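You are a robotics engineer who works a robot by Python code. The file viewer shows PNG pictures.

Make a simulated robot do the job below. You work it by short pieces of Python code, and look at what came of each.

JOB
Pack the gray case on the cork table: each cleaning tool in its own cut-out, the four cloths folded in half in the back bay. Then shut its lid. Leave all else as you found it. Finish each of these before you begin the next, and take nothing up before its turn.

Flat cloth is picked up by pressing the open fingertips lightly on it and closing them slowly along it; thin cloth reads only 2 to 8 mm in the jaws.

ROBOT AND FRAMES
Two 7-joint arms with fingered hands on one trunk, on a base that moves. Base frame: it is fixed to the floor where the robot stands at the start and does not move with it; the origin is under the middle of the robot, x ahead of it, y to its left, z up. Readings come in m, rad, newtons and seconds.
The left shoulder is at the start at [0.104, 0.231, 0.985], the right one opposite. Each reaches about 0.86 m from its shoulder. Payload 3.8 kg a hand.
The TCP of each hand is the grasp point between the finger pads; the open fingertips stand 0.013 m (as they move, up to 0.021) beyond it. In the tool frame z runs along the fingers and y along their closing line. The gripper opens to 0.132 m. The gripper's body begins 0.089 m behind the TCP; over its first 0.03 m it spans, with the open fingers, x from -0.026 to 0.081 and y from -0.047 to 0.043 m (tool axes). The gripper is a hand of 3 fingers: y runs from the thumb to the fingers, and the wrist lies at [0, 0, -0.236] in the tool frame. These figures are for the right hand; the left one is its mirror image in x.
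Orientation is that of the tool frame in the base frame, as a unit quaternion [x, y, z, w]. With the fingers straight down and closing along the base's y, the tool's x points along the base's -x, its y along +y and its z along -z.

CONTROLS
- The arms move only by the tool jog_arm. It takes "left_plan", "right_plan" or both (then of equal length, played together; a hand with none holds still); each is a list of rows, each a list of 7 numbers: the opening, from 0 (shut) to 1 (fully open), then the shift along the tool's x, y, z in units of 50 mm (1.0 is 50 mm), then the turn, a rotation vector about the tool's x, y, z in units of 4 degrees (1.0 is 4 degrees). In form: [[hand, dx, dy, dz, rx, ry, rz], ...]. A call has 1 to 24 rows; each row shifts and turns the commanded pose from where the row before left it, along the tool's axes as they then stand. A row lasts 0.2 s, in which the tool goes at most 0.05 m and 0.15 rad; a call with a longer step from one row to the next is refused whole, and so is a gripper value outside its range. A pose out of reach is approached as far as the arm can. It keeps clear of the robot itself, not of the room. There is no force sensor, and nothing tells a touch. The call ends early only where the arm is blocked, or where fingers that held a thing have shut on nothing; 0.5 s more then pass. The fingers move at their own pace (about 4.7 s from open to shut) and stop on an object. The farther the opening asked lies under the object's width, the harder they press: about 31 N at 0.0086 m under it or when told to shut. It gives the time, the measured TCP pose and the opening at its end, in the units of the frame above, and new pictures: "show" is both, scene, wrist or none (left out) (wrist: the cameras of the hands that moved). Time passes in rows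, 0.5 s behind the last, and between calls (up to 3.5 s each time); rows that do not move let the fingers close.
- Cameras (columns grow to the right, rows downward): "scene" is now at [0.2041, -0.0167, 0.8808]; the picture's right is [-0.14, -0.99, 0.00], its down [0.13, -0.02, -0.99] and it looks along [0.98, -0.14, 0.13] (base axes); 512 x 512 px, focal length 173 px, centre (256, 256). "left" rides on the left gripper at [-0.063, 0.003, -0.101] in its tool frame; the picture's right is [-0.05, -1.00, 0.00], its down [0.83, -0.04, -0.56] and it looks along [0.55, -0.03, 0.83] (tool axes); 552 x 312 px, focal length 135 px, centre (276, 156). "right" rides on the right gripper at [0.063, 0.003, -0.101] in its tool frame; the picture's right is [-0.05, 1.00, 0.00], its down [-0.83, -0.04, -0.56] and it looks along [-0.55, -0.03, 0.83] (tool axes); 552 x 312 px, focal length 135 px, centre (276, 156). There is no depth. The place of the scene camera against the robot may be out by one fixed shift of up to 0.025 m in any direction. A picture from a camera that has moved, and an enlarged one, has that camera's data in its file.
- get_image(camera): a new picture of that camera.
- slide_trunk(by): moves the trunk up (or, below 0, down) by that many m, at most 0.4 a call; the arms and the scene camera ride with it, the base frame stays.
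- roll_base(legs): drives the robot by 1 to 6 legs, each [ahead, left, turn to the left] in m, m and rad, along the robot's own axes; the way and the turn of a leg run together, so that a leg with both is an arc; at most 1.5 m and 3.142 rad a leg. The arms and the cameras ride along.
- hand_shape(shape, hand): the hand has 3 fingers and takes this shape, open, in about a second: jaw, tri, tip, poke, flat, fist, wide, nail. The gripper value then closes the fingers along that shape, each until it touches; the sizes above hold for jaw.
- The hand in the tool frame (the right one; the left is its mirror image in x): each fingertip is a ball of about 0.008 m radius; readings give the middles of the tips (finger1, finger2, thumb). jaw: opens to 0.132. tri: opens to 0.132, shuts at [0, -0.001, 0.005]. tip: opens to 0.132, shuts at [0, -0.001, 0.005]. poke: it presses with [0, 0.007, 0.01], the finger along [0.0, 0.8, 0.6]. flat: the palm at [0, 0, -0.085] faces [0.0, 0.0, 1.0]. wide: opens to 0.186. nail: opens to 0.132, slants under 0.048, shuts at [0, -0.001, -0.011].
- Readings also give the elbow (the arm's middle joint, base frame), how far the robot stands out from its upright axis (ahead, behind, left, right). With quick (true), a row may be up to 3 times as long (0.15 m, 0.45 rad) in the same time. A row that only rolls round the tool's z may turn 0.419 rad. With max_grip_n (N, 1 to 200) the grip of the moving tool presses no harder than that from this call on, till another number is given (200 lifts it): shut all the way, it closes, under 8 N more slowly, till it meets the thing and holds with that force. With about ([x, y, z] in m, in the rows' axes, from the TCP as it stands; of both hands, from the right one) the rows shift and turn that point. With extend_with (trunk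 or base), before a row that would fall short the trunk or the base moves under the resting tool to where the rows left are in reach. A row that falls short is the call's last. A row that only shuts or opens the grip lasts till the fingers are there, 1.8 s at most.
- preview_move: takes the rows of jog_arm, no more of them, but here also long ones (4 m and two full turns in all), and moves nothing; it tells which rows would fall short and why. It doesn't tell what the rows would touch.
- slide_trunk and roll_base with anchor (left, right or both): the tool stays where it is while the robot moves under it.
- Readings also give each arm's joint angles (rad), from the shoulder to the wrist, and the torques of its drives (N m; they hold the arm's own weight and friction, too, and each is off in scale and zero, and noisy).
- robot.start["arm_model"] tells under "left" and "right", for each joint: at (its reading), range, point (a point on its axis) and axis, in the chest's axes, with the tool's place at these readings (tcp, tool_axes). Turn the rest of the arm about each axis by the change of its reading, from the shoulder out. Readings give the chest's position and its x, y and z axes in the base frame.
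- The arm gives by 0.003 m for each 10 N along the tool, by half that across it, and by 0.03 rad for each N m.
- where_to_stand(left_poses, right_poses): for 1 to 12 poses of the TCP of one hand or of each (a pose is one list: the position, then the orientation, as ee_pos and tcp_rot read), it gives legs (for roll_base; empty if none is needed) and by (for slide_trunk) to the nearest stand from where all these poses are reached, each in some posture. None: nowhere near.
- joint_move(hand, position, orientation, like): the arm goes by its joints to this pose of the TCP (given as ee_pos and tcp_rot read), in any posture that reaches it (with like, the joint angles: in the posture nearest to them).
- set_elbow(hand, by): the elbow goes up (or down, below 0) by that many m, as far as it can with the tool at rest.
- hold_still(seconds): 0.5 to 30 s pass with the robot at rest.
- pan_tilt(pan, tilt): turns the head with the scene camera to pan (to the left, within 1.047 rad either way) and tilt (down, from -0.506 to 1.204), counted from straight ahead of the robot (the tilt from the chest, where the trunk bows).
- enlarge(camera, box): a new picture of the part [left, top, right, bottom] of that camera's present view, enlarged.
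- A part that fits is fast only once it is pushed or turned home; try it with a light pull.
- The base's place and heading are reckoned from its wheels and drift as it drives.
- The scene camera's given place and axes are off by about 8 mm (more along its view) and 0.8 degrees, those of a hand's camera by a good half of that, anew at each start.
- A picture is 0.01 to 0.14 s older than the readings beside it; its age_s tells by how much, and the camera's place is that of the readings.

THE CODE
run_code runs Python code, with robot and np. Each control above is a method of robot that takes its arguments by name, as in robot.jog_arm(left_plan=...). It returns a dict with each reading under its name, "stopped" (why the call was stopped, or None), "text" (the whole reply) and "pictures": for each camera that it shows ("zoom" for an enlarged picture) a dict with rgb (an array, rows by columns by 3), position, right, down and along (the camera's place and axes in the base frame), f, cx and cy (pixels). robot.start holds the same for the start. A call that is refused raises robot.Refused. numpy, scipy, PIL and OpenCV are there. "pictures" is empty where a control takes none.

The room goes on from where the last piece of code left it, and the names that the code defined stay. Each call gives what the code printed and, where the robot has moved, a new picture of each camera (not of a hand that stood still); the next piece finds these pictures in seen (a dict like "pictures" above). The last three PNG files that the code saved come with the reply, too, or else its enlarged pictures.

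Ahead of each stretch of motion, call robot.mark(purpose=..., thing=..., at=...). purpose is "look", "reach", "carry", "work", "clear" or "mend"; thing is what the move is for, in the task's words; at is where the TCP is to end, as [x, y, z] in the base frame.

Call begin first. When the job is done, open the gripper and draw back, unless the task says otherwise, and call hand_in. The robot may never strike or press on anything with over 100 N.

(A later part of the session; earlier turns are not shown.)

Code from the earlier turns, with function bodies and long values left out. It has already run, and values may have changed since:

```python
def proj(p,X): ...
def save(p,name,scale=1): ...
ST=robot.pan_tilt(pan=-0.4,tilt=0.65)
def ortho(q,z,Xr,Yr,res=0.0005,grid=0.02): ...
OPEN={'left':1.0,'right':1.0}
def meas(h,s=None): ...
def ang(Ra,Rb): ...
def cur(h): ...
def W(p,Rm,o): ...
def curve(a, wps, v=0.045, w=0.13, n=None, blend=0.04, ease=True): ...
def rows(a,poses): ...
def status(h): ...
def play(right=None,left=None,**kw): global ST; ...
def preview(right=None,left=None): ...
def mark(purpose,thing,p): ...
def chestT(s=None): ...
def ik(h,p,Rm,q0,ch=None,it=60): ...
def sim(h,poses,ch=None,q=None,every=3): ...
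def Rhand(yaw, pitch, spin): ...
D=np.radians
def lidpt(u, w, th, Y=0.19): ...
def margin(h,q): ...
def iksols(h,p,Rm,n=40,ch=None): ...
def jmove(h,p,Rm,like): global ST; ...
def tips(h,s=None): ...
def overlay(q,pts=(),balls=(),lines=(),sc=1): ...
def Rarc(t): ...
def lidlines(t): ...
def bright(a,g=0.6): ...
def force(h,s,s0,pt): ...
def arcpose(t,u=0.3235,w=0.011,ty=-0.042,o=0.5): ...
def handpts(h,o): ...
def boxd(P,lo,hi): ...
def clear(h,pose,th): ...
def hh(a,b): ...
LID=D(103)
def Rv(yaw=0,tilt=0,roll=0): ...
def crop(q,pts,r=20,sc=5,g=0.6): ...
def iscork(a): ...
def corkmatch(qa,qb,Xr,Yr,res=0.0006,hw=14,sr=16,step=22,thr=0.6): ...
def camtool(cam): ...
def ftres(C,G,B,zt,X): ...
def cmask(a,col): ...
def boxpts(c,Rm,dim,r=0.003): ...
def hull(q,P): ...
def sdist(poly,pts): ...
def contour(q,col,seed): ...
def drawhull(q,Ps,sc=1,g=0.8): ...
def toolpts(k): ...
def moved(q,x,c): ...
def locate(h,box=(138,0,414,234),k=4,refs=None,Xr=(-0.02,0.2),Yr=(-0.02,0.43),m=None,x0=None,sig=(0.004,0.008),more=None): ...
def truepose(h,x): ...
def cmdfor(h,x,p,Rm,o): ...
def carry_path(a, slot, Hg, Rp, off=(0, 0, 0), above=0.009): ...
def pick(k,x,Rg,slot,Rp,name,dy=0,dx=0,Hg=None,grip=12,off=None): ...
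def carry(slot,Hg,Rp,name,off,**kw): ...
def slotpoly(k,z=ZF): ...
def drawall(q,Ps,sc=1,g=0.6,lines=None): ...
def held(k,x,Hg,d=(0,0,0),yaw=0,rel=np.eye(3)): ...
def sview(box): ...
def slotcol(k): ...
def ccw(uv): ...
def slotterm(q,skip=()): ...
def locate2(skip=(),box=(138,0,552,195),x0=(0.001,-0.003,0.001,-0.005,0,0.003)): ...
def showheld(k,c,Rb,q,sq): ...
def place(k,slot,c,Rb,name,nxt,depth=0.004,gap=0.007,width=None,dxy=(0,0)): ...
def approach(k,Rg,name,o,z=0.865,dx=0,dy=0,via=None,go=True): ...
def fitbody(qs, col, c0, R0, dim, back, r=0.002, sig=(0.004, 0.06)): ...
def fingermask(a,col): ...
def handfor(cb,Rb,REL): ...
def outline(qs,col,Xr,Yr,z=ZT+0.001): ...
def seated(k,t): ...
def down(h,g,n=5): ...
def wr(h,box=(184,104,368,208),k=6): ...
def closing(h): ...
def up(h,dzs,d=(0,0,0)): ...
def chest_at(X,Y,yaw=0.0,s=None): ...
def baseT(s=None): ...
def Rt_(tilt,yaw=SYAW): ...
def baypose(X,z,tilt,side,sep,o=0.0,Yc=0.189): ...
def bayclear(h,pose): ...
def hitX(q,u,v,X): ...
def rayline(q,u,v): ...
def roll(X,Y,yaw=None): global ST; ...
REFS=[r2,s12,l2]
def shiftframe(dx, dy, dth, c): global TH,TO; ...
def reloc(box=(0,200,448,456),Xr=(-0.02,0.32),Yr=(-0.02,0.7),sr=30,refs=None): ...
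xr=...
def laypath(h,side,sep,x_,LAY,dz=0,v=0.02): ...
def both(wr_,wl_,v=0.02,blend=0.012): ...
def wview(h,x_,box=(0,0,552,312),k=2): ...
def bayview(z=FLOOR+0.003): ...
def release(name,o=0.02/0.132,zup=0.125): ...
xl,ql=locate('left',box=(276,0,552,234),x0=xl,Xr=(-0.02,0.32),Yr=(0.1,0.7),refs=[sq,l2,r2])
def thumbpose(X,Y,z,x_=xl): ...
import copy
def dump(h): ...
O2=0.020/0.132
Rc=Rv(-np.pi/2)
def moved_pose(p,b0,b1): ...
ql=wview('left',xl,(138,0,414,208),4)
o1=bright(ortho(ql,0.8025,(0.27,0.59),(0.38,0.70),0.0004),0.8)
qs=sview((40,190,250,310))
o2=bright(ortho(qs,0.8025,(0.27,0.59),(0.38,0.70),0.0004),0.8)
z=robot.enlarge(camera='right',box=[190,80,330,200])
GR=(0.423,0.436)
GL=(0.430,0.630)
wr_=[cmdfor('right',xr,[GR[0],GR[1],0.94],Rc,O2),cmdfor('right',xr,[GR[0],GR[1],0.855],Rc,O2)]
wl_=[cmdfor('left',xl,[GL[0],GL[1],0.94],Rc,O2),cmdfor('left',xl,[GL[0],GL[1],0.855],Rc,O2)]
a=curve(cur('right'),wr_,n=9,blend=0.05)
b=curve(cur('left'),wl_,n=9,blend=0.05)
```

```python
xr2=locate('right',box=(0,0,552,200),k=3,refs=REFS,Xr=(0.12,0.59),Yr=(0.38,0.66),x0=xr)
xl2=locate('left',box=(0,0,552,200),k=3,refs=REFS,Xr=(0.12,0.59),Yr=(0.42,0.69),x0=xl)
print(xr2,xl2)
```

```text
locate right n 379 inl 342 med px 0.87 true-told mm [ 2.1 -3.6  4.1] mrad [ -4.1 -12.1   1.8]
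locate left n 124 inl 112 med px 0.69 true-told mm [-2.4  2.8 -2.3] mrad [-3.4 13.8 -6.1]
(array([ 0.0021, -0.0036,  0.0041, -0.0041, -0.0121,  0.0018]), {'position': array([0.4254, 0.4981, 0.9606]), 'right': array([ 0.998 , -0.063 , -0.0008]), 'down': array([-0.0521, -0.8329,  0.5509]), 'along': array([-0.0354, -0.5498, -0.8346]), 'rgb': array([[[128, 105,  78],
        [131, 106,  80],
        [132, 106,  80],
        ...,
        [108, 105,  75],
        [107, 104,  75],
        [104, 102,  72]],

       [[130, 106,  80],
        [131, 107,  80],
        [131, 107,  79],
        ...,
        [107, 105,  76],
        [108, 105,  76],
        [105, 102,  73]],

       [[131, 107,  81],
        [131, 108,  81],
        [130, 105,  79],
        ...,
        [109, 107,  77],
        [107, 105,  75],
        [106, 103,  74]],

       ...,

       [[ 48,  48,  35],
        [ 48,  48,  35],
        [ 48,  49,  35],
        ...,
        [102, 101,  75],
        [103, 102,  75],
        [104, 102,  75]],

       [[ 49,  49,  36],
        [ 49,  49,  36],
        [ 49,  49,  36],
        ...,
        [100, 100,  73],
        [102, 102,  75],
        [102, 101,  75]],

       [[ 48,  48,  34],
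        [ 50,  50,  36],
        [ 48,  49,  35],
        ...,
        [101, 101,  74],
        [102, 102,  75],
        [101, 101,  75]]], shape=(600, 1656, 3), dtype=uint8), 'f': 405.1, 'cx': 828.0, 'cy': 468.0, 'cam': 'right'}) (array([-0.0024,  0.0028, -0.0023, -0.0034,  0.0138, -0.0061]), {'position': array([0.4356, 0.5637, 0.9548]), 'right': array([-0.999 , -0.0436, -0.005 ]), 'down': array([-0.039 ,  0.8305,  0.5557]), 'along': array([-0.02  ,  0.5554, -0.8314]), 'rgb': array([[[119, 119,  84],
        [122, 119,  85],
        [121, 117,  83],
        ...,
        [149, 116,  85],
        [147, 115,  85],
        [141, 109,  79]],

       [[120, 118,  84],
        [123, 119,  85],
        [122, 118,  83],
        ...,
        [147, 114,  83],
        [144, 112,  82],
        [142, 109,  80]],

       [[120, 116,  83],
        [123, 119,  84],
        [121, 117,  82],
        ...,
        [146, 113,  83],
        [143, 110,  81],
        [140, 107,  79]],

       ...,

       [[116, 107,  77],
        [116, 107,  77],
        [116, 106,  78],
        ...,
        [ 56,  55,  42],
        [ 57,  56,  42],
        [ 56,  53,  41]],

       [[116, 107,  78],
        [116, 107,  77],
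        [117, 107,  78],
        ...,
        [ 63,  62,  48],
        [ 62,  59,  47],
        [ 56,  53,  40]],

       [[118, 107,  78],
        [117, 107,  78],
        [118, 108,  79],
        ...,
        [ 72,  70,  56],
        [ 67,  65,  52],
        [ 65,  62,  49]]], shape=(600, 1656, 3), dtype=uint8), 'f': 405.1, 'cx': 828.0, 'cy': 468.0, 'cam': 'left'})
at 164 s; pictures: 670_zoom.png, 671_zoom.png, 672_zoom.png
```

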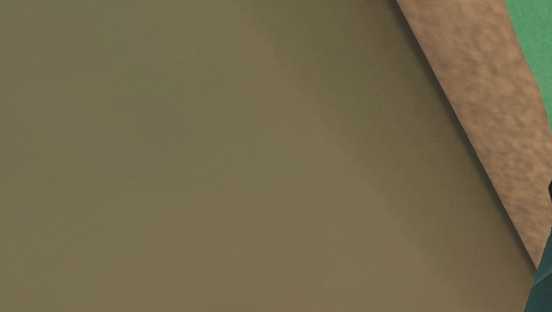

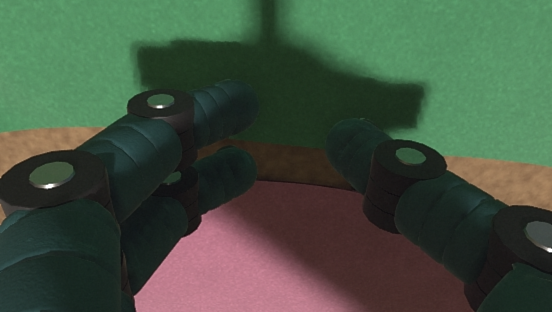

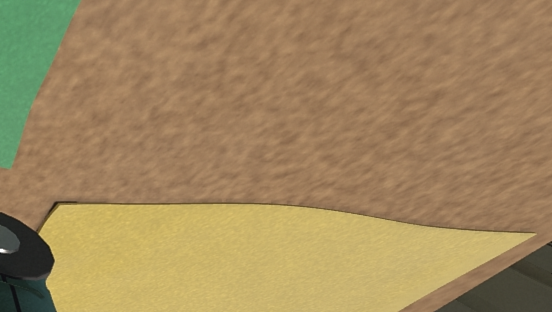

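```python
xr,qr=xr2; xl,ql=xl2
o1=bright(ortho(ql,0.8025,(0.27,0.59),(0.50,0.70),0.0004),0.8)
o2=bright(ortho(qr,0.8025,(0.27,0.59),(0.38,0.58),0.0004),0.8)
save(np.hstack([o1,o2]),'g.png',1.3)
import cv2
def edges(q,Ys,hue,Xr=(0.27,0.59),z=0.8025):
    out=[]
    Xs=np.arange(Xr[0],Xr[1],0.0002)
    for Y in Ys:
        P=np.stack([Xs,np.full_like(Xs,Y),np.full_like(Xs,z)],1)
        uv=np.array([proj(q,p) for p in P])[:,:2].astype(np.float32)
        col=cv2.remap(q['rgb'],uv[None,:,0].copy(),uv[None,:,1].copy(),cv2.INTER_LINEAR)[0].astype(float)
        m=hue(col); i=np.where(m)[0]
        if len(i): out.append((Y,round(Xs[i[0]],4),round(Xs[i[-1]],4),round((Xs[i[0]]+Xs[i[-1]])/2,4)))
    return out
green=lambda c:(c[:,1]>c[:,0]*1.15)&(c[:,1]>90)
print(edges(qr,[0.42,0.436,0.45,0.47],green)); print(edges(ql,[0.60,0.615,0.63,0.645],green))
```

```text
[(0.42, np.float64(0.2964), np.float64(0.5472), np.float64(0.4218)), (0.436, np.float64(0.2986), np.float64(0.547), np.float64(0.4228)), (0.45, np.float64(0.3008), np.float64(0.5474), np.float64(0.4241)), (0.47, np.float64(0.3032), np.float64(0.5494), np.float64(0.4263))]
[(0.6, np.float64(0.3074), np.float64(0.5516), np.float64(0.4295)), (0.615, np.float64(0.3064), np.float64(0.552), np.float64(0.4292)), (0.63, np.float64(0.306), np.float64(0.5514), np.float64(0.4287)), (0.645, np.float64(0.3042), np.float64(0.5516), np.float64(0.4279))]
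at 164 s; pictures: g.png
```

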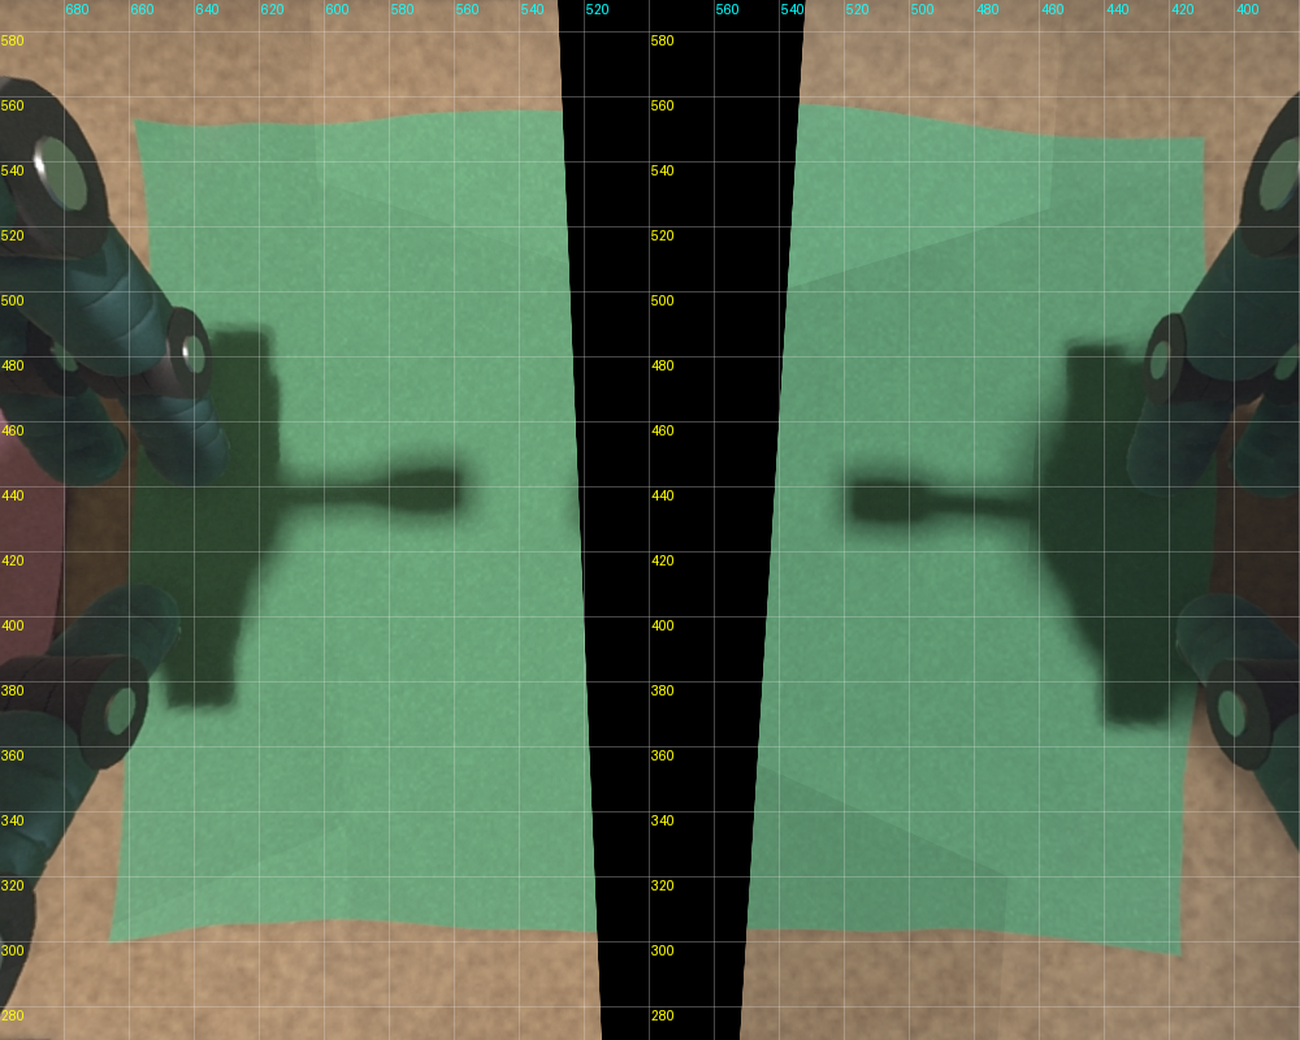

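```python
GR=(0.4233,0.437); GL=(0.4292,0.630)
print(tips('right')-meas('right')[0]); print(tips('left')-meas('left')[0])
gr=cmdfor('right',xr,[GR[0],GR[1],0.8135],Rc,O2); gl=cmdfor('left',xl,[GL[0],GL[1],0.8135],Rc,O2)
print(gr[0],gl[0])
sA=copy.deepcopy({k:v for k,v in ST.items() if k!='pictures'})
mark('reach','green cloth',gr[0])
play(right=down('right',gr),left=down('left',gl))
for h,x_ in (('right',xr),('left',xl)):
    print(h,'true tips',np.round(tips(h)+x_[:3],4).tolist(),'F',force(h,ST,sA,meas(h)[0]))
```

```text
[[ 0.0177  0.0118 -0.0057]
 [ 0.018  -0.0115 -0.0047]
 [-0.0194  0.0007 -0.0042]]
[[ 0.0185 -0.0121 -0.0048]
 [ 0.0182  0.0117 -0.0045]
 [-0.0189 -0.     -0.0037]]
[0.4221 0.4411 0.8074] [0.4316 0.6283 0.815 ]
t 165.3
right T [0.4219 0.4412 0.8111] err mm [-0.2  0.   3.7] ang 0.008 open 0.0208 q [1.482, 0.368, -1.176, 0.82, 1.333, -1.443, 0.731] elb [0.186 0.267 1.094]
left T [0.432  0.6277 0.817 ] err mm [ 0.4 -0.6  2. ] ang 0.006 open 0.0208 q [1.724, 0.539, -1.838, 0.935, 1.929, -1.124, 0.681] elb [0.198 0.775 1.17 ]
right true tips [[0.4417, 0.4493, 0.8094], [0.442, 0.426, 0.8105], [0.4046, 0.4382, 0.811]] F [-0.7945 -0.3341 -5.6208]
left true tips [[0.4481, 0.6186, 0.8099], [0.4477, 0.6424, 0.8103], [0.4107, 0.6305, 0.811]] F [-0.8343  0.5872 -3.9444]
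at 165 s; pictures: scene, right, left
```

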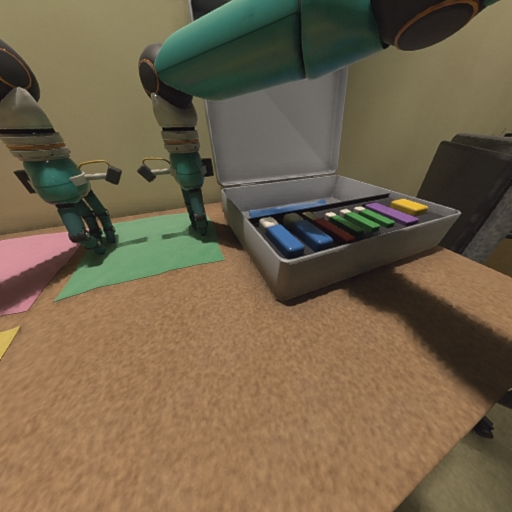

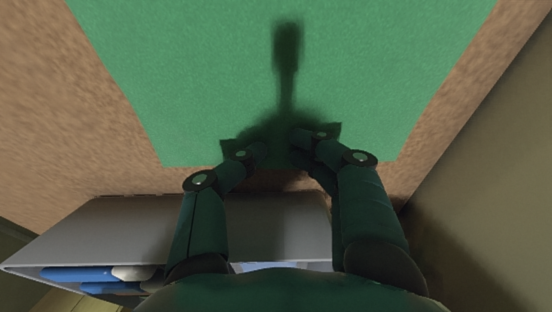

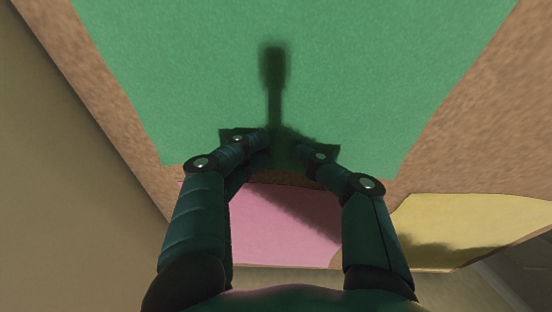

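```python
from scipy.spatial.transform import Rotation as Ro
def tiltR(deg,Rm): return Ro.from_rotvec([0,-D(deg),0]).as_matrix()@Rm
print(tiltR(2,Rc)[:,2])
RcR=tiltR(1.2,Rc); RcL=tiltR(2.0,Rc)
gr=cmdfor('right',xr,[GR[0]-0.0002,GR[1],0.8130],RcR,O2); gl=cmdfor('left',xl,[GL[0]-0.0004,GL[1],0.8122],RcL,O2)
mark('work','green cloth: pinch the midline',gr[0])
def closeat(g): return [W(g[0],g[1],o/0.132) for o in (0.020,0.0165,0.013,0.0,0.0)]
play(right=closeat(gr),left=closeat(gl))
for h,x_ in (('right',xr),('left',xl)):
    print(h,'true tips',np.round(tips(h)+x_[:3],4).tolist(),'F',force(h,ST,sA,meas(h)[0]))
a=robot.enlarge(camera='right',box=[196,95,376,197])['pictures']['zoom']['rgb']; b=robot.enlarge(camera='left',box=[196,95,376,197])['pictures']['zoom']['rgb']
save(np.hstack([bright(b,0.55),bright(a,0.55)]),'z.png',1.6)
```

```text
[ 0.0349  0.     -0.9994]
STOPPED stopped in row 2 (right hand): the held thing left the tool; the commanded pose is now the measured one
right T [0.4203 0.4409 0.8116] err mm [-0.9  0.3  6.4] ang 0.007 open 0.0182 q [1.473, 0.391, -1.176, 0.874, 1.321, -1.436, 0.759] elb [0.185 0.258 1.092]
left T [0.4337 0.6263 0.816 ] err mm [ 2.9 -1.5  3.5] ang 0.013 open 0.0179 q [1.733, 0.564, -1.848, 0.997, 1.894, -1.072, 0.728] elb [0.197 0.781 1.174]
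right true tips [[0.4397, 0.4496, 0.8103], [0.4416, 0.4258, 0.8097], [0.4046, 0.4372, 0.8121]] F [ 0.4942 -0.4195 -4.9809]
left true tips [[0.45, 0.6171, 0.8097], [0.4495, 0.6409, 0.8099], [0.419, 0.6287, 0.8103]] F [-1.5502  0.1116 -7.0058]
at 167 s; pictures: scene, z.png
```

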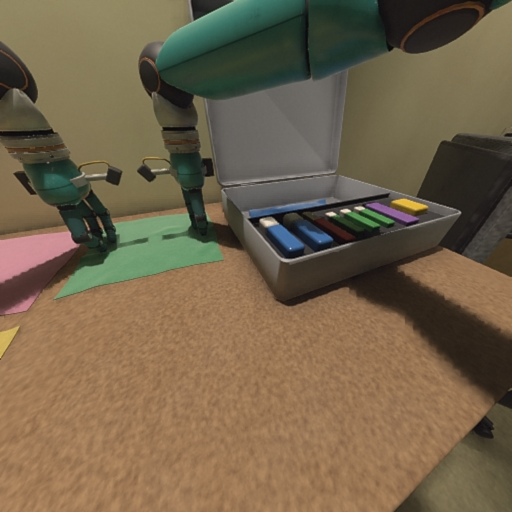

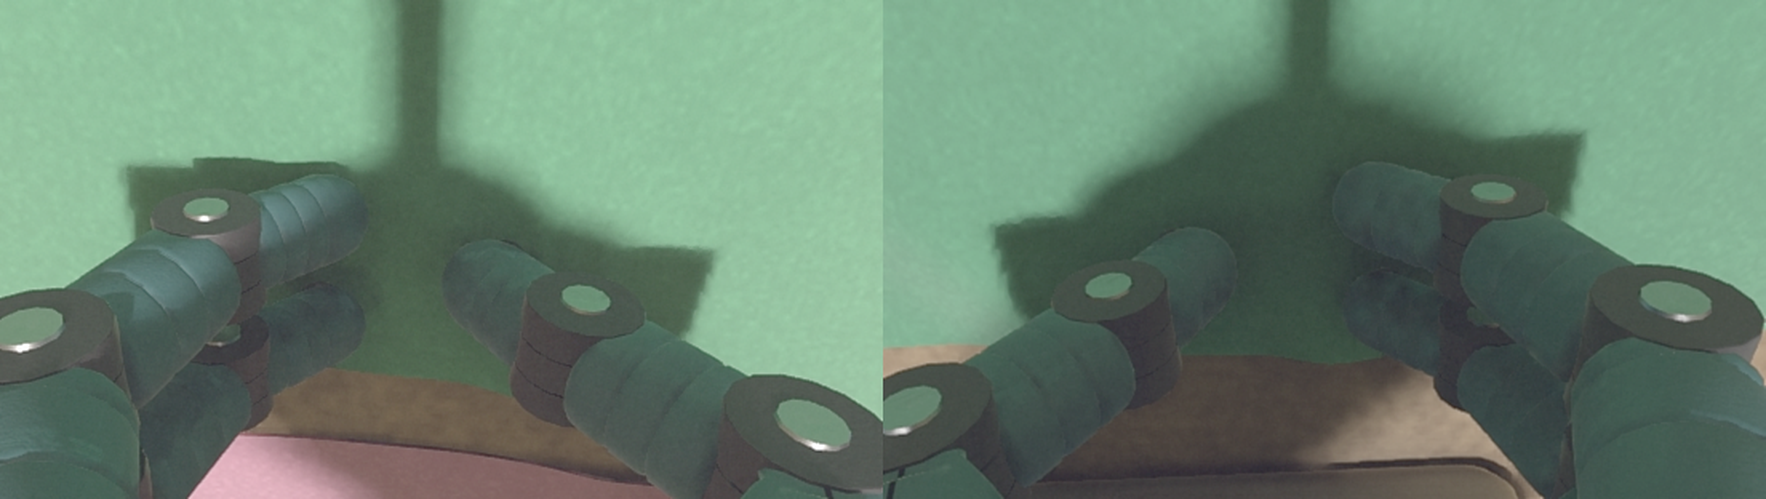

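```python
print(ST['text'][:1500])
status('right'); status('left'); print(OPEN)
xr3,qr=locate('right',box=(0,0,552,200),k=3,refs=REFS,Xr=(0.12,0.59),Yr=(0.38,0.66),x0=xr)
xl3,ql=locate('left',box=(0,0,552,200),k=3,refs=REFS,Xr=(0.12,0.59),Yr=(0.42,0.69),x0=xl)
f=lambda L:[tuple(float(v) for v in e) for e in L]
print(f(edges(qr,[0.42,0.436,0.45,0.47],green))); print(f(edges(ql,[0.60,0.615,0.63,0.645],green)))
o1=bright(ortho(ql,0.8025,(0.27,0.59),(0.52,0.70),0.0004),0.7)
o2=bright(ortho(qr,0.8025,(0.27,0.59),(0.38,0.56),0.0004),0.7)
save(np.hstack([o1,o2]),'g.png',1.3)
```

```text
t: 167.0
left_ee_pos: [0.9605, 0.2224, 0.816]
left_tcp_rot: [0.652, 0.758, 0.019, 0.018]
left_opening: 0.0179
left_shape: jaw
left_fingertips: [[-0.0121, 0.0184, 0.005], [0.0117, 0.0181, 0.0047], [-0.0003, -0.0125, 0.0028]]
left_joint angles: [1.733, 0.564, -1.848, 0.997, 1.894, -1.072, 0.728]
left_joint torques: [20.33, 2.45, 3.87, -1.32, 0.42, -0.19, -0.09]
left_elbow: [0.7039, 0.342, 1.174]
right_ee_pos: [0.9735, 0.037, 0.8116]
right_tcp_rot: [0.655, 0.755, 0.004, 0.001]
right_opening: 0.0182
right_shape: jaw
right_fingertips: [[0.0123, 0.0173, 0.0056], [-0.0115, 0.0192, 0.0061], [-0.0001, -0.0178, 0.0035]]
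right_joint angles: [1.473, 0.391, -1.176, 0.874, 1.321, -1.436, 0.759]
right_joint torques: [23.84, 3.67, 4.77, 0.15, 0.01, 0.14, 0.15]
right_elbow: [0.767, -0.1771, 1.0917]
left joints allow a turn about the tool's z of: [3.665, -2.443]
right joints allow a turn about the tool's z of: [2.269, -3.665]
trunk travel left (down, up): [-0.464, 0.018]
robot x, y, heading: [0.3855, 0.0142, 0.142]
stands out: [0.66, 0.28, 0.36, 0.32]
chest position: [0.3808, 0.0173, 1.1685]
chest axes: [[0.9692, 0.1355, -0.2057], [-0.1384, 0.9904, 0.0], [0.2037, 0.0284, 0.9786]]
head pan, tilt: [-0.4, 0.649]
stopped in row 2 (right hand): the held thing left the tool; the commanded pose is now the measured one
right T [0.4203 0.4409 0.8116] err mm [0. 0. 0.] ang 0.000 open 0.0182 q [1.473, 0.391, -1.176, 0.874, 1.321, -1.436, 0.759] elb [0.185 0.258 1.092]
left T [0.4337 0.6263 0.816 ] err mm [0. 0. 0.] ang 0.000 open 0.0179 q [1.733, 0.564, -1.848, 0.997, 1.894, -1.072, 0.728] elb [0.197 0.781 1.174]
{'left': 0.0, 'right': 0.0}
locate right n 345 inl 315 med px 0.84 true-told mm [ 2.6 -3.8  3.8] mrad [ -3.5 -11.7   2.3]
locate left n 88 inl 78 med px 0.66 true-told mm [-3.3  2.7 -2.1] mrad [-3.8 12.4 -7.9]
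[(0.42, 0.2964, 0.5394, 0.4179), (0.436, 0.299, 0.5398, 0.4194), (0.45, 0.3012, 0.5408, 0.421), (0.47, 0.3038, 0.5438, 0.4238)]
[(0.6, 0.3098, 0.5502, 0.43), (0.615, 0.3088, 0.5516, 0.4302), (0.63, 0.309, 0.5508, 0.4299), (0.645, 0.3076, 0.5522, 0.4299)]
at 167 s; pictures: g.png
```

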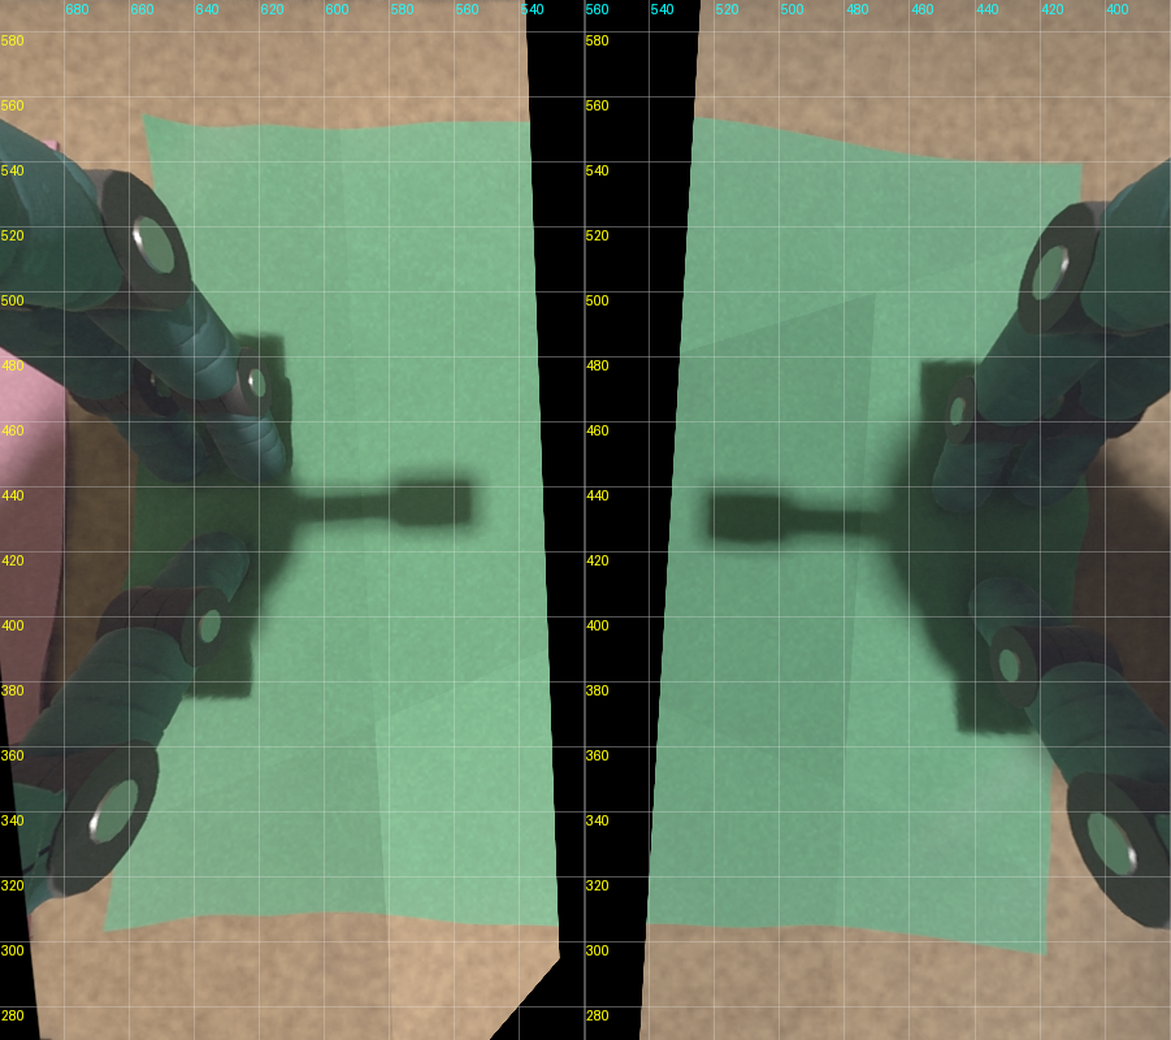

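```python
def closeat(g,os): return [W(g[0],g[1],o/0.132) for o in os]
gr=cmdfor('right',xr,[GR[0]-0.0012,GR[1],0.8135],RcR,O2); gl=cmdfor('left',xl,[GL[0]-0.0004,GL[1],0.8130],RcL,O2)
play(right=closeat(gr,(0.013,0,0)),left=closeat(gl,(0.013,0,0)))
for h,x_ in (('right',xr),('left',xl)):
    print(h,'true tips',np.round(tips(h)+x_[:3],4).tolist(),'F',force(h,ST,sA,meas(h)[0]))
qr=wview('right',xr3,(0,0,552,200),3); ql=wview('left',xl3,(0,0,552,200),3)
print(f(edges(qr,[0.42,0.436,0.45,0.47],green))); print(f(edges(ql,[0.60,0.615,0.63,0.645],green)))
o1=bright(ortho(ql,0.8025,(0.27,0.59),(0.52,0.70),0.0004),0.7)
o2=bright(ortho(qr,0.8025,(0.27,0.59),(0.38,0.56),0.0004),0.7)
save(np.hstack([o1,o2]),'g.png',1.3)
a=robot.enlarge(camera='right',box=[196,95,376,197])['pictures']['zoom']['rgb']; b=robot.enlarge(camera='left',box=[196,95,376,197])['pictures']['zoom']['rgb']
save(np.hstack([bright(b,0.55),bright(a,0.55)]),'z.png',1.6)
```

```text
t 168.2
right T [0.4202 0.4404 0.81  ] err mm [ 0.2 -0.2  0.6] ang 0.003 open 0.0 q [1.468, 0.393, -1.176, 0.876, 1.316, -1.429, 0.761] elb [0.185 0.257 1.092]
left T [0.4297 0.6276 0.8155] err mm [-1.5  0.5  0.2] ang 0.004 open 0.0003 q [1.733, 0.571, -1.852, 1.016, 1.89, -1.072, 0.738] elb [0.197 0.783 1.175]
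right true tips [[0.4253, 0.4492, 0.8101], [0.4281, 0.4242, 0.8103], [0.4162, 0.4369, 0.8114]] F [ 0.6281  0.6583 -6.227 ]
left true tips [[0.4341, 0.6185, 0.8098], [0.4342, 0.6425, 0.8092], [0.4233, 0.6303, 0.8108]] F [-1.0615  0.1614 -2.5138]
[(0.42, 0.3458, 0.5368, 0.4413), (0.436, 0.2932, 0.537, 0.4151), (0.45, 0.2958, 0.5376, 0.4167), (0.47, 0.299, 0.5398, 0.4194)]
[(0.6, 0.3096, 0.5416, 0.4256), (0.615, 0.309, 0.5418, 0.4254), (0.63, 0.3094, 0.5406, 0.425), (0.645, 0.3096, 0.54, 0.4248)]
at 168 s; pictures: scene, right, left, g.png, z.png
```

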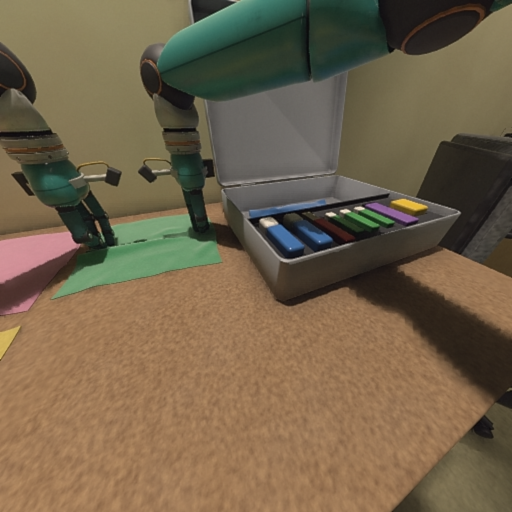

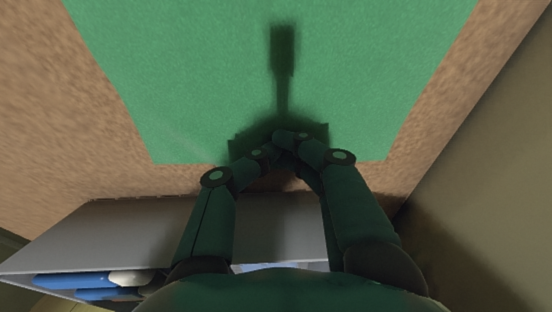

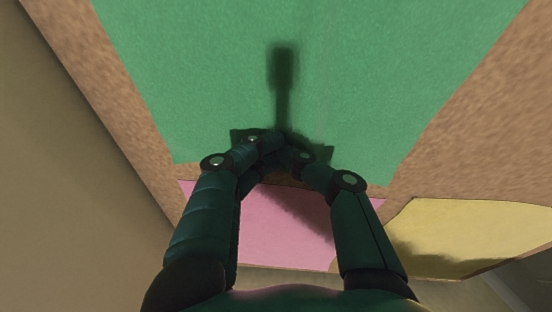

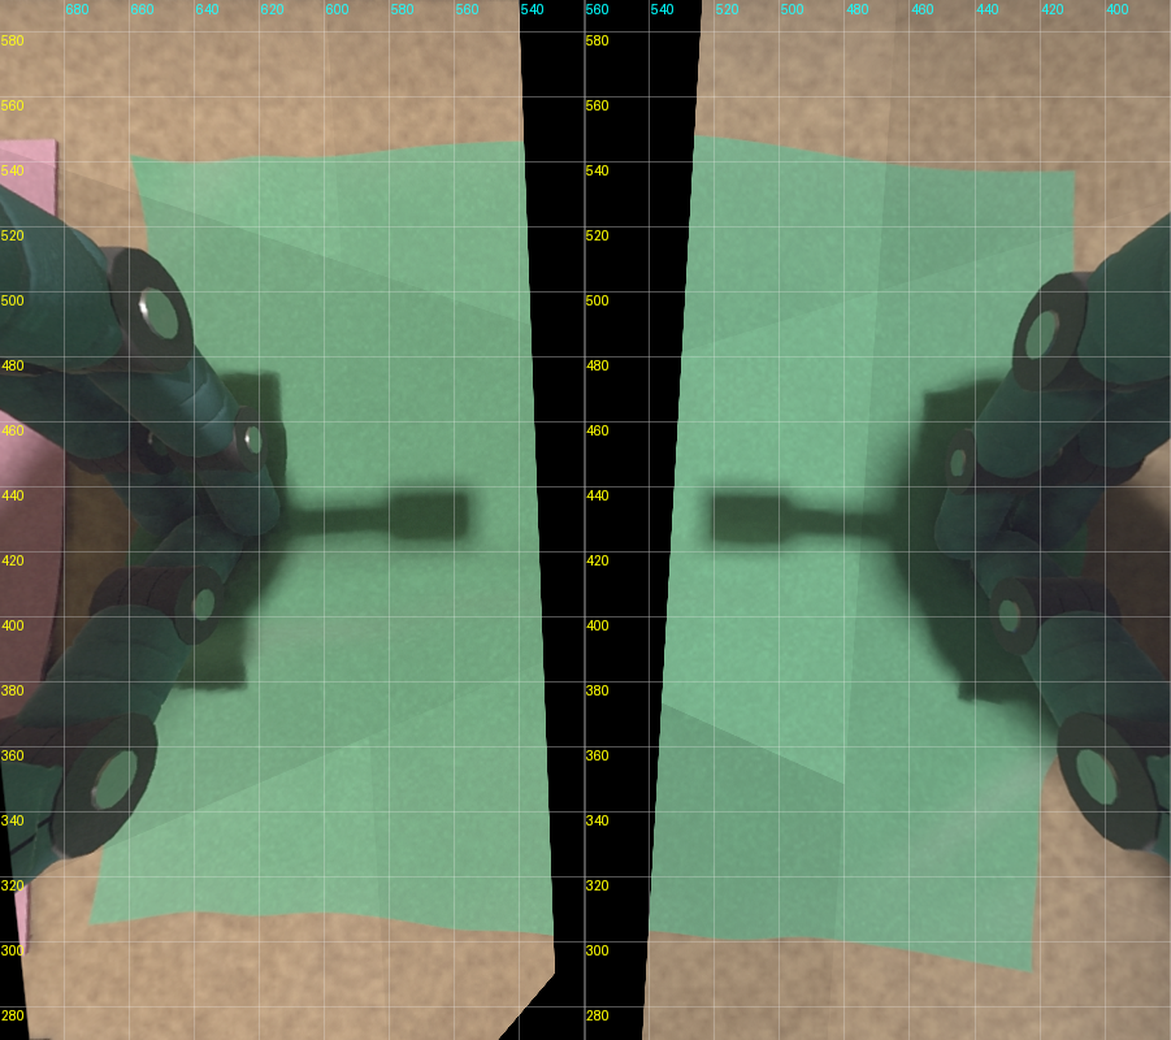

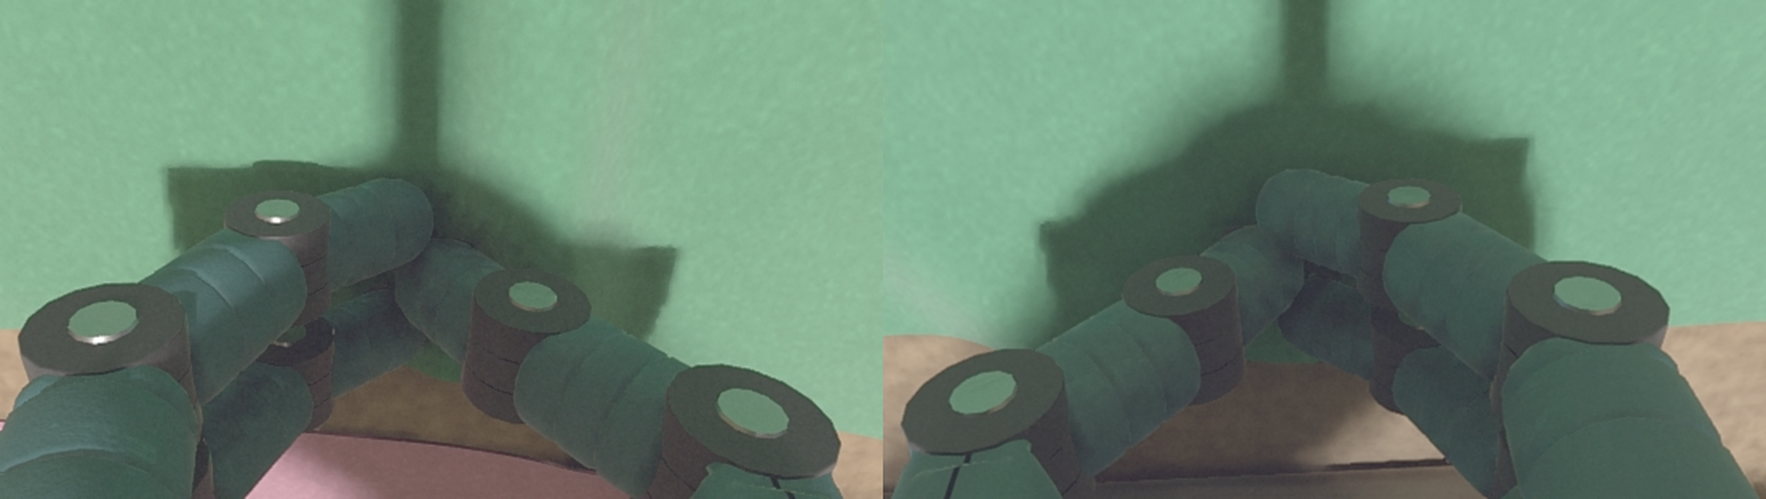

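```python
O3=0.038/0.132
RcR=tiltR(1.4,Rc); RcL=tiltR(1.4,Rc)
pr_=cmdfor('right',xr,[0.4135,GR[1],0.830],RcR,O3); pl_=cmdfor('left',xl,[0.4185,GL[1],0.830],RcL,O3)
mark('mend','green cloth: pinch anew, wider',pr_[0])
def reopen(h,g):
    c=cur(h); up1=c[0]+np.array([0,0,0.009])
    return [W(up1,c[1],0.0),W((up1+g[0])/2,g[1],O3),W(g[0],g[1],O3),W(g[0],g[1],O3)]
play(right=reopen('right',pr_),left=reopen('left',pl_))
xr3,qr=locate('right',box=(0,0,552,200),k=3,refs=REFS,Xr=(0.12,0.59),Yr=(0.38,0.66),x0=xr)
xl3,ql=locate('left',box=(0,0,552,200),k=3,refs=REFS,Xr=(0.12,0.59),Yr=(0.42,0.69),x0=xl)
print(f(edges(qr,[0.425,0.436,0.45,0.47],green))); print(f(edges(ql,[0.60,0.615,0.63,0.645],green)))
print(ST['left_fingertips'],ST['right_fingertips'])
o1=bright(ortho(ql,0.8025,(0.27,0.59),(0.52,0.70),0.0004),0.7)
o2=bright(ortho(qr,0.8025,(0.27,0.59),(0.38,0.56),0.0004),0.7)
save(np.hstack([o1,o2]),'g.png',1.3)
qs=sview((40,200,240,310)); save(bright(qs['rgb'],0.8),'s.png')
```

```text
t 169.7
right T [0.4117 0.4405 0.824 ] err mm [ 0.5 -0.3 -1.3] ang 0.003 open 0.0368 q [1.47, 0.438, -1.166, 0.981, 1.318, -1.464, 0.817] elb [0.186 0.244 1.096]
left T [0.4218 0.6268 0.831 ] err mm [-0.7  0.1 -1.1] ang 0.003 open 0.0371 q [1.766, 0.607, -1.847, 1.087, 1.887, -1.093, 0.775] elb [0.196 0.791 1.189]
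locate right n 340 inl 306 med px 0.78 true-told mm [ 2.2 -3.7  3.6] mrad [ -2.6 -11.6   1.7]
locate left n 99 inl 89 med px 0.72 true-told mm [-2.7  2.8 -2.2] mrad [-5.1 13.8 -6. ]
[(0.425, 0.2914, 0.5362, 0.4138), (0.436, 0.2934, 0.5364, 0.4149), (0.45, 0.296, 0.537, 0.4165), (0.47, 0.2992, 0.5392, 0.4192)]
[(0.6, 0.31, 0.5414, 0.4257), (0.615, 0.3096, 0.5416, 0.4256), (0.63, 0.31, 0.5404, 0.4252), (0.645, 0.31, 0.5398, 0.4249)]
[[-0.0119, 0.0272, 0.005], [0.0124, 0.0269, 0.0046], [-0.0009, -0.028, 0.0036]] [[0.0119, 0.0269, 0.0055], [-0.012, 0.0273, 0.0052], [0.0008, -0.0279, 0.0045]]
at 170 s; pictures: scene, right, left, g.png, s.png
```

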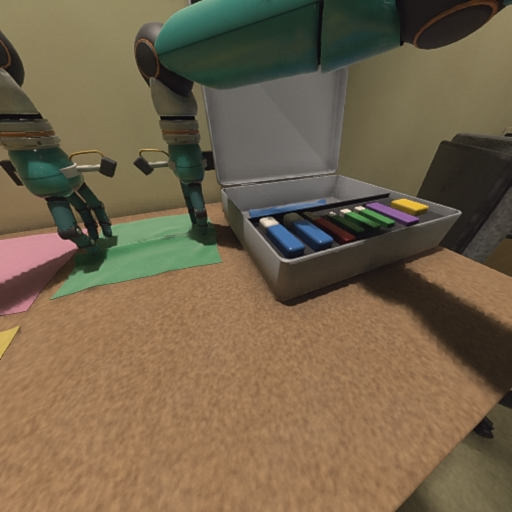

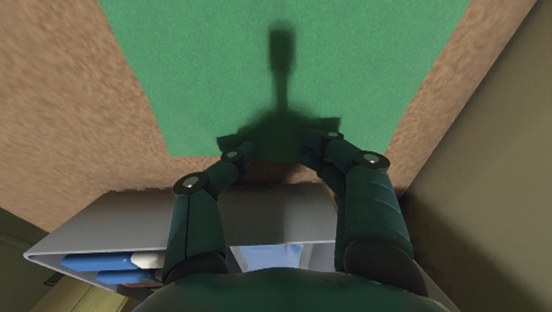

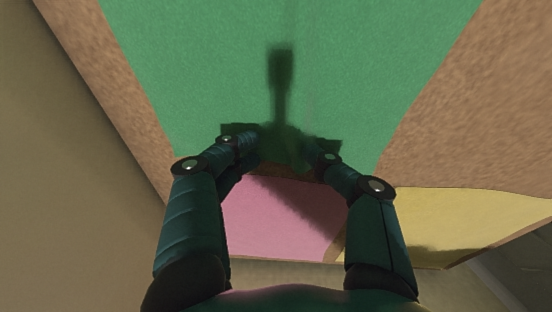

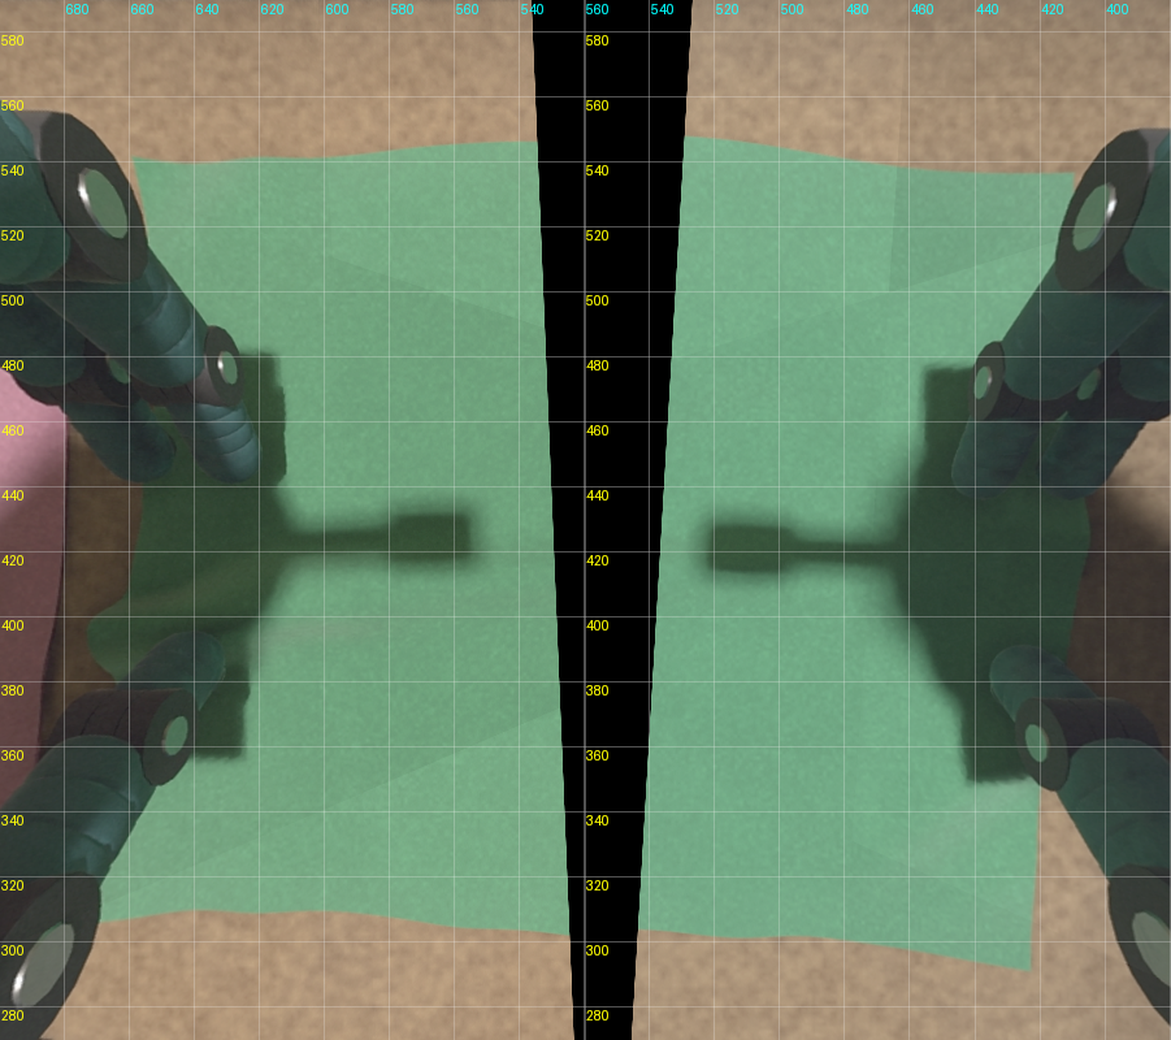

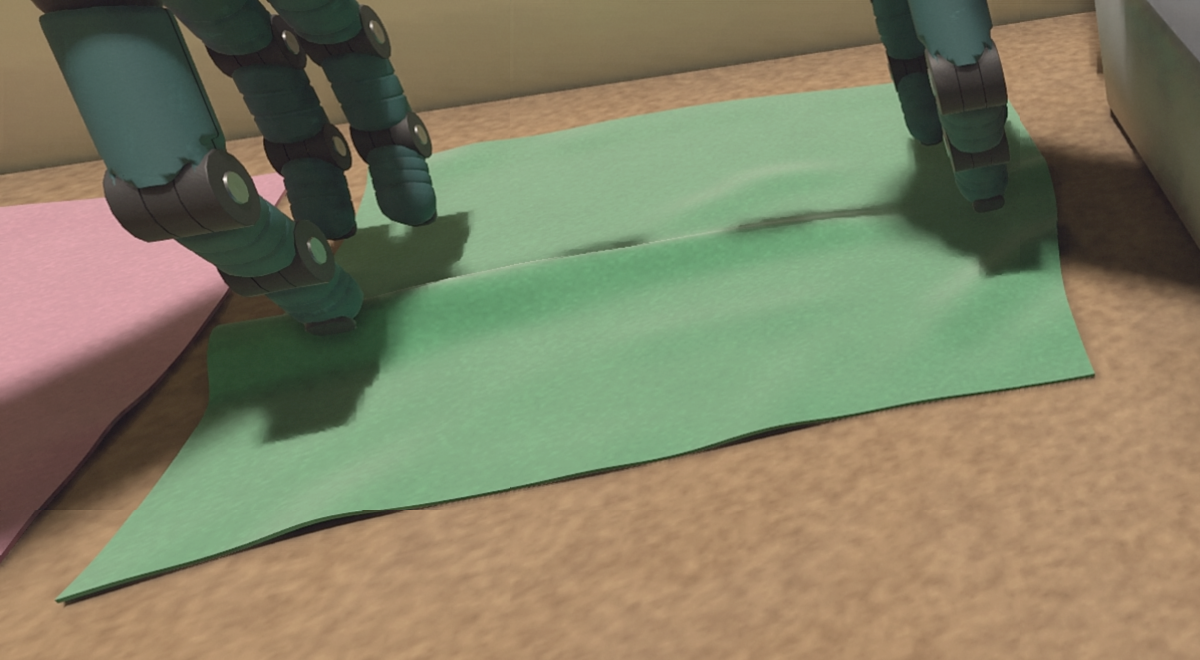

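```python
xr=xr3.copy(); xl=xl3.copy()
GR=(0.4135,0.437); GL=(0.4190,0.630)
RcR=tiltR(1.2,Rc); RcL=tiltR(1.5,Rc)
gr=cmdfor('right',xr,[GR[0],GR[1],0.8122],RcR,O3); gl=cmdfor('left',xl,[GL[0],GL[1],0.8115],RcL,O3)
sA=copy.deepcopy({k:v for k,v in ST.items() if k!='pictures'})
mark('mend','green cloth: pinch anew, wider',gr[0])
play(right=down('right',gr)[1:],left=down('left',gl)[1:])
def report(hue,Yr_,Yl_,Xr=(0.27,0.59)):
    global qr,ql
    for h,x_ in (('right',xr),('left',xl)):
        print(h,'true tips',np.round(tips(h)+x_[:3],4).tolist(),'F',np.round(force(h,ST,sA,meas(h)[0]),1),'open',ST[h+'_opening'])
    qr=wview('right',xr,(0,0,552,200),3); ql=wview('left',xl,(0,0,552,200),3)
    print(f(edges(qr,Yr_,hue,Xr))); print(f(edges(ql,Yl_,hue,Xr)))
    o1=bright(ortho(ql,0.8025,Xr,(Yl_[2]-0.11,Yl_[2]+0.07),0.0004),0.7)
    o2=bright(ortho(qr,0.8025,Xr,(Yr_[1]-0.06,Yr_[1]+0.12),0.0004),0.7)
    save(np.hstack([o1,o2]),'g.png',1.3)
report(green,[0.428,0.437,0.45,0.47],[0.60,0.615,0.63,0.645])
qs=sview((40,200,240,310)); save(bright(qs['rgb'],0.8),'s.png')
```

```text
t 170.8
right T [0.4107 0.4407 0.8111] err mm [-0.1 -0.3  1.2] ang 0.004 open 0.0381 q [1.454, 0.415, -1.169, 0.944, 1.309, -1.447, 0.798] elb [0.184 0.249 1.089]
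left T [0.4205 0.6268 0.8172] err mm [-1.9 -0.2  2.4] ang 0.013 open 0.0381 q [1.735, 0.585, -1.84, 1.051, 1.881, -1.087, 0.757] elb [0.196 0.787 1.177]
right true tips [[0.4399, 0.4489, 0.8094], [0.4402, 0.425, 0.8096], [0.385, 0.4378, 0.81]] F [-0.1  0.8 -9.4] open 0.0381
left true tips [[0.4452, 0.6179, 0.8107], [0.4447, 0.6422, 0.8113], [0.3904, 0.629, 0.8101]] F [ 1.6 -0.6 -9.7] open 0.0381
[(0.428, 0.2916, 0.5358, 0.4137), (0.437, 0.2932, 0.5358, 0.4145), (0.45, 0.2956, 0.5366, 0.4161), (0.47, 0.2988, 0.5388, 0.4188)]
[(0.6, 0.3102, 0.5414, 0.4258), (0.615, 0.3096, 0.5416, 0.4256), (0.63, 0.31, 0.5404, 0.4252), (0.645, 0.3102, 0.5398, 0.425)]
at 171 s; pictures: scene, right, left, g.png, s.png
```

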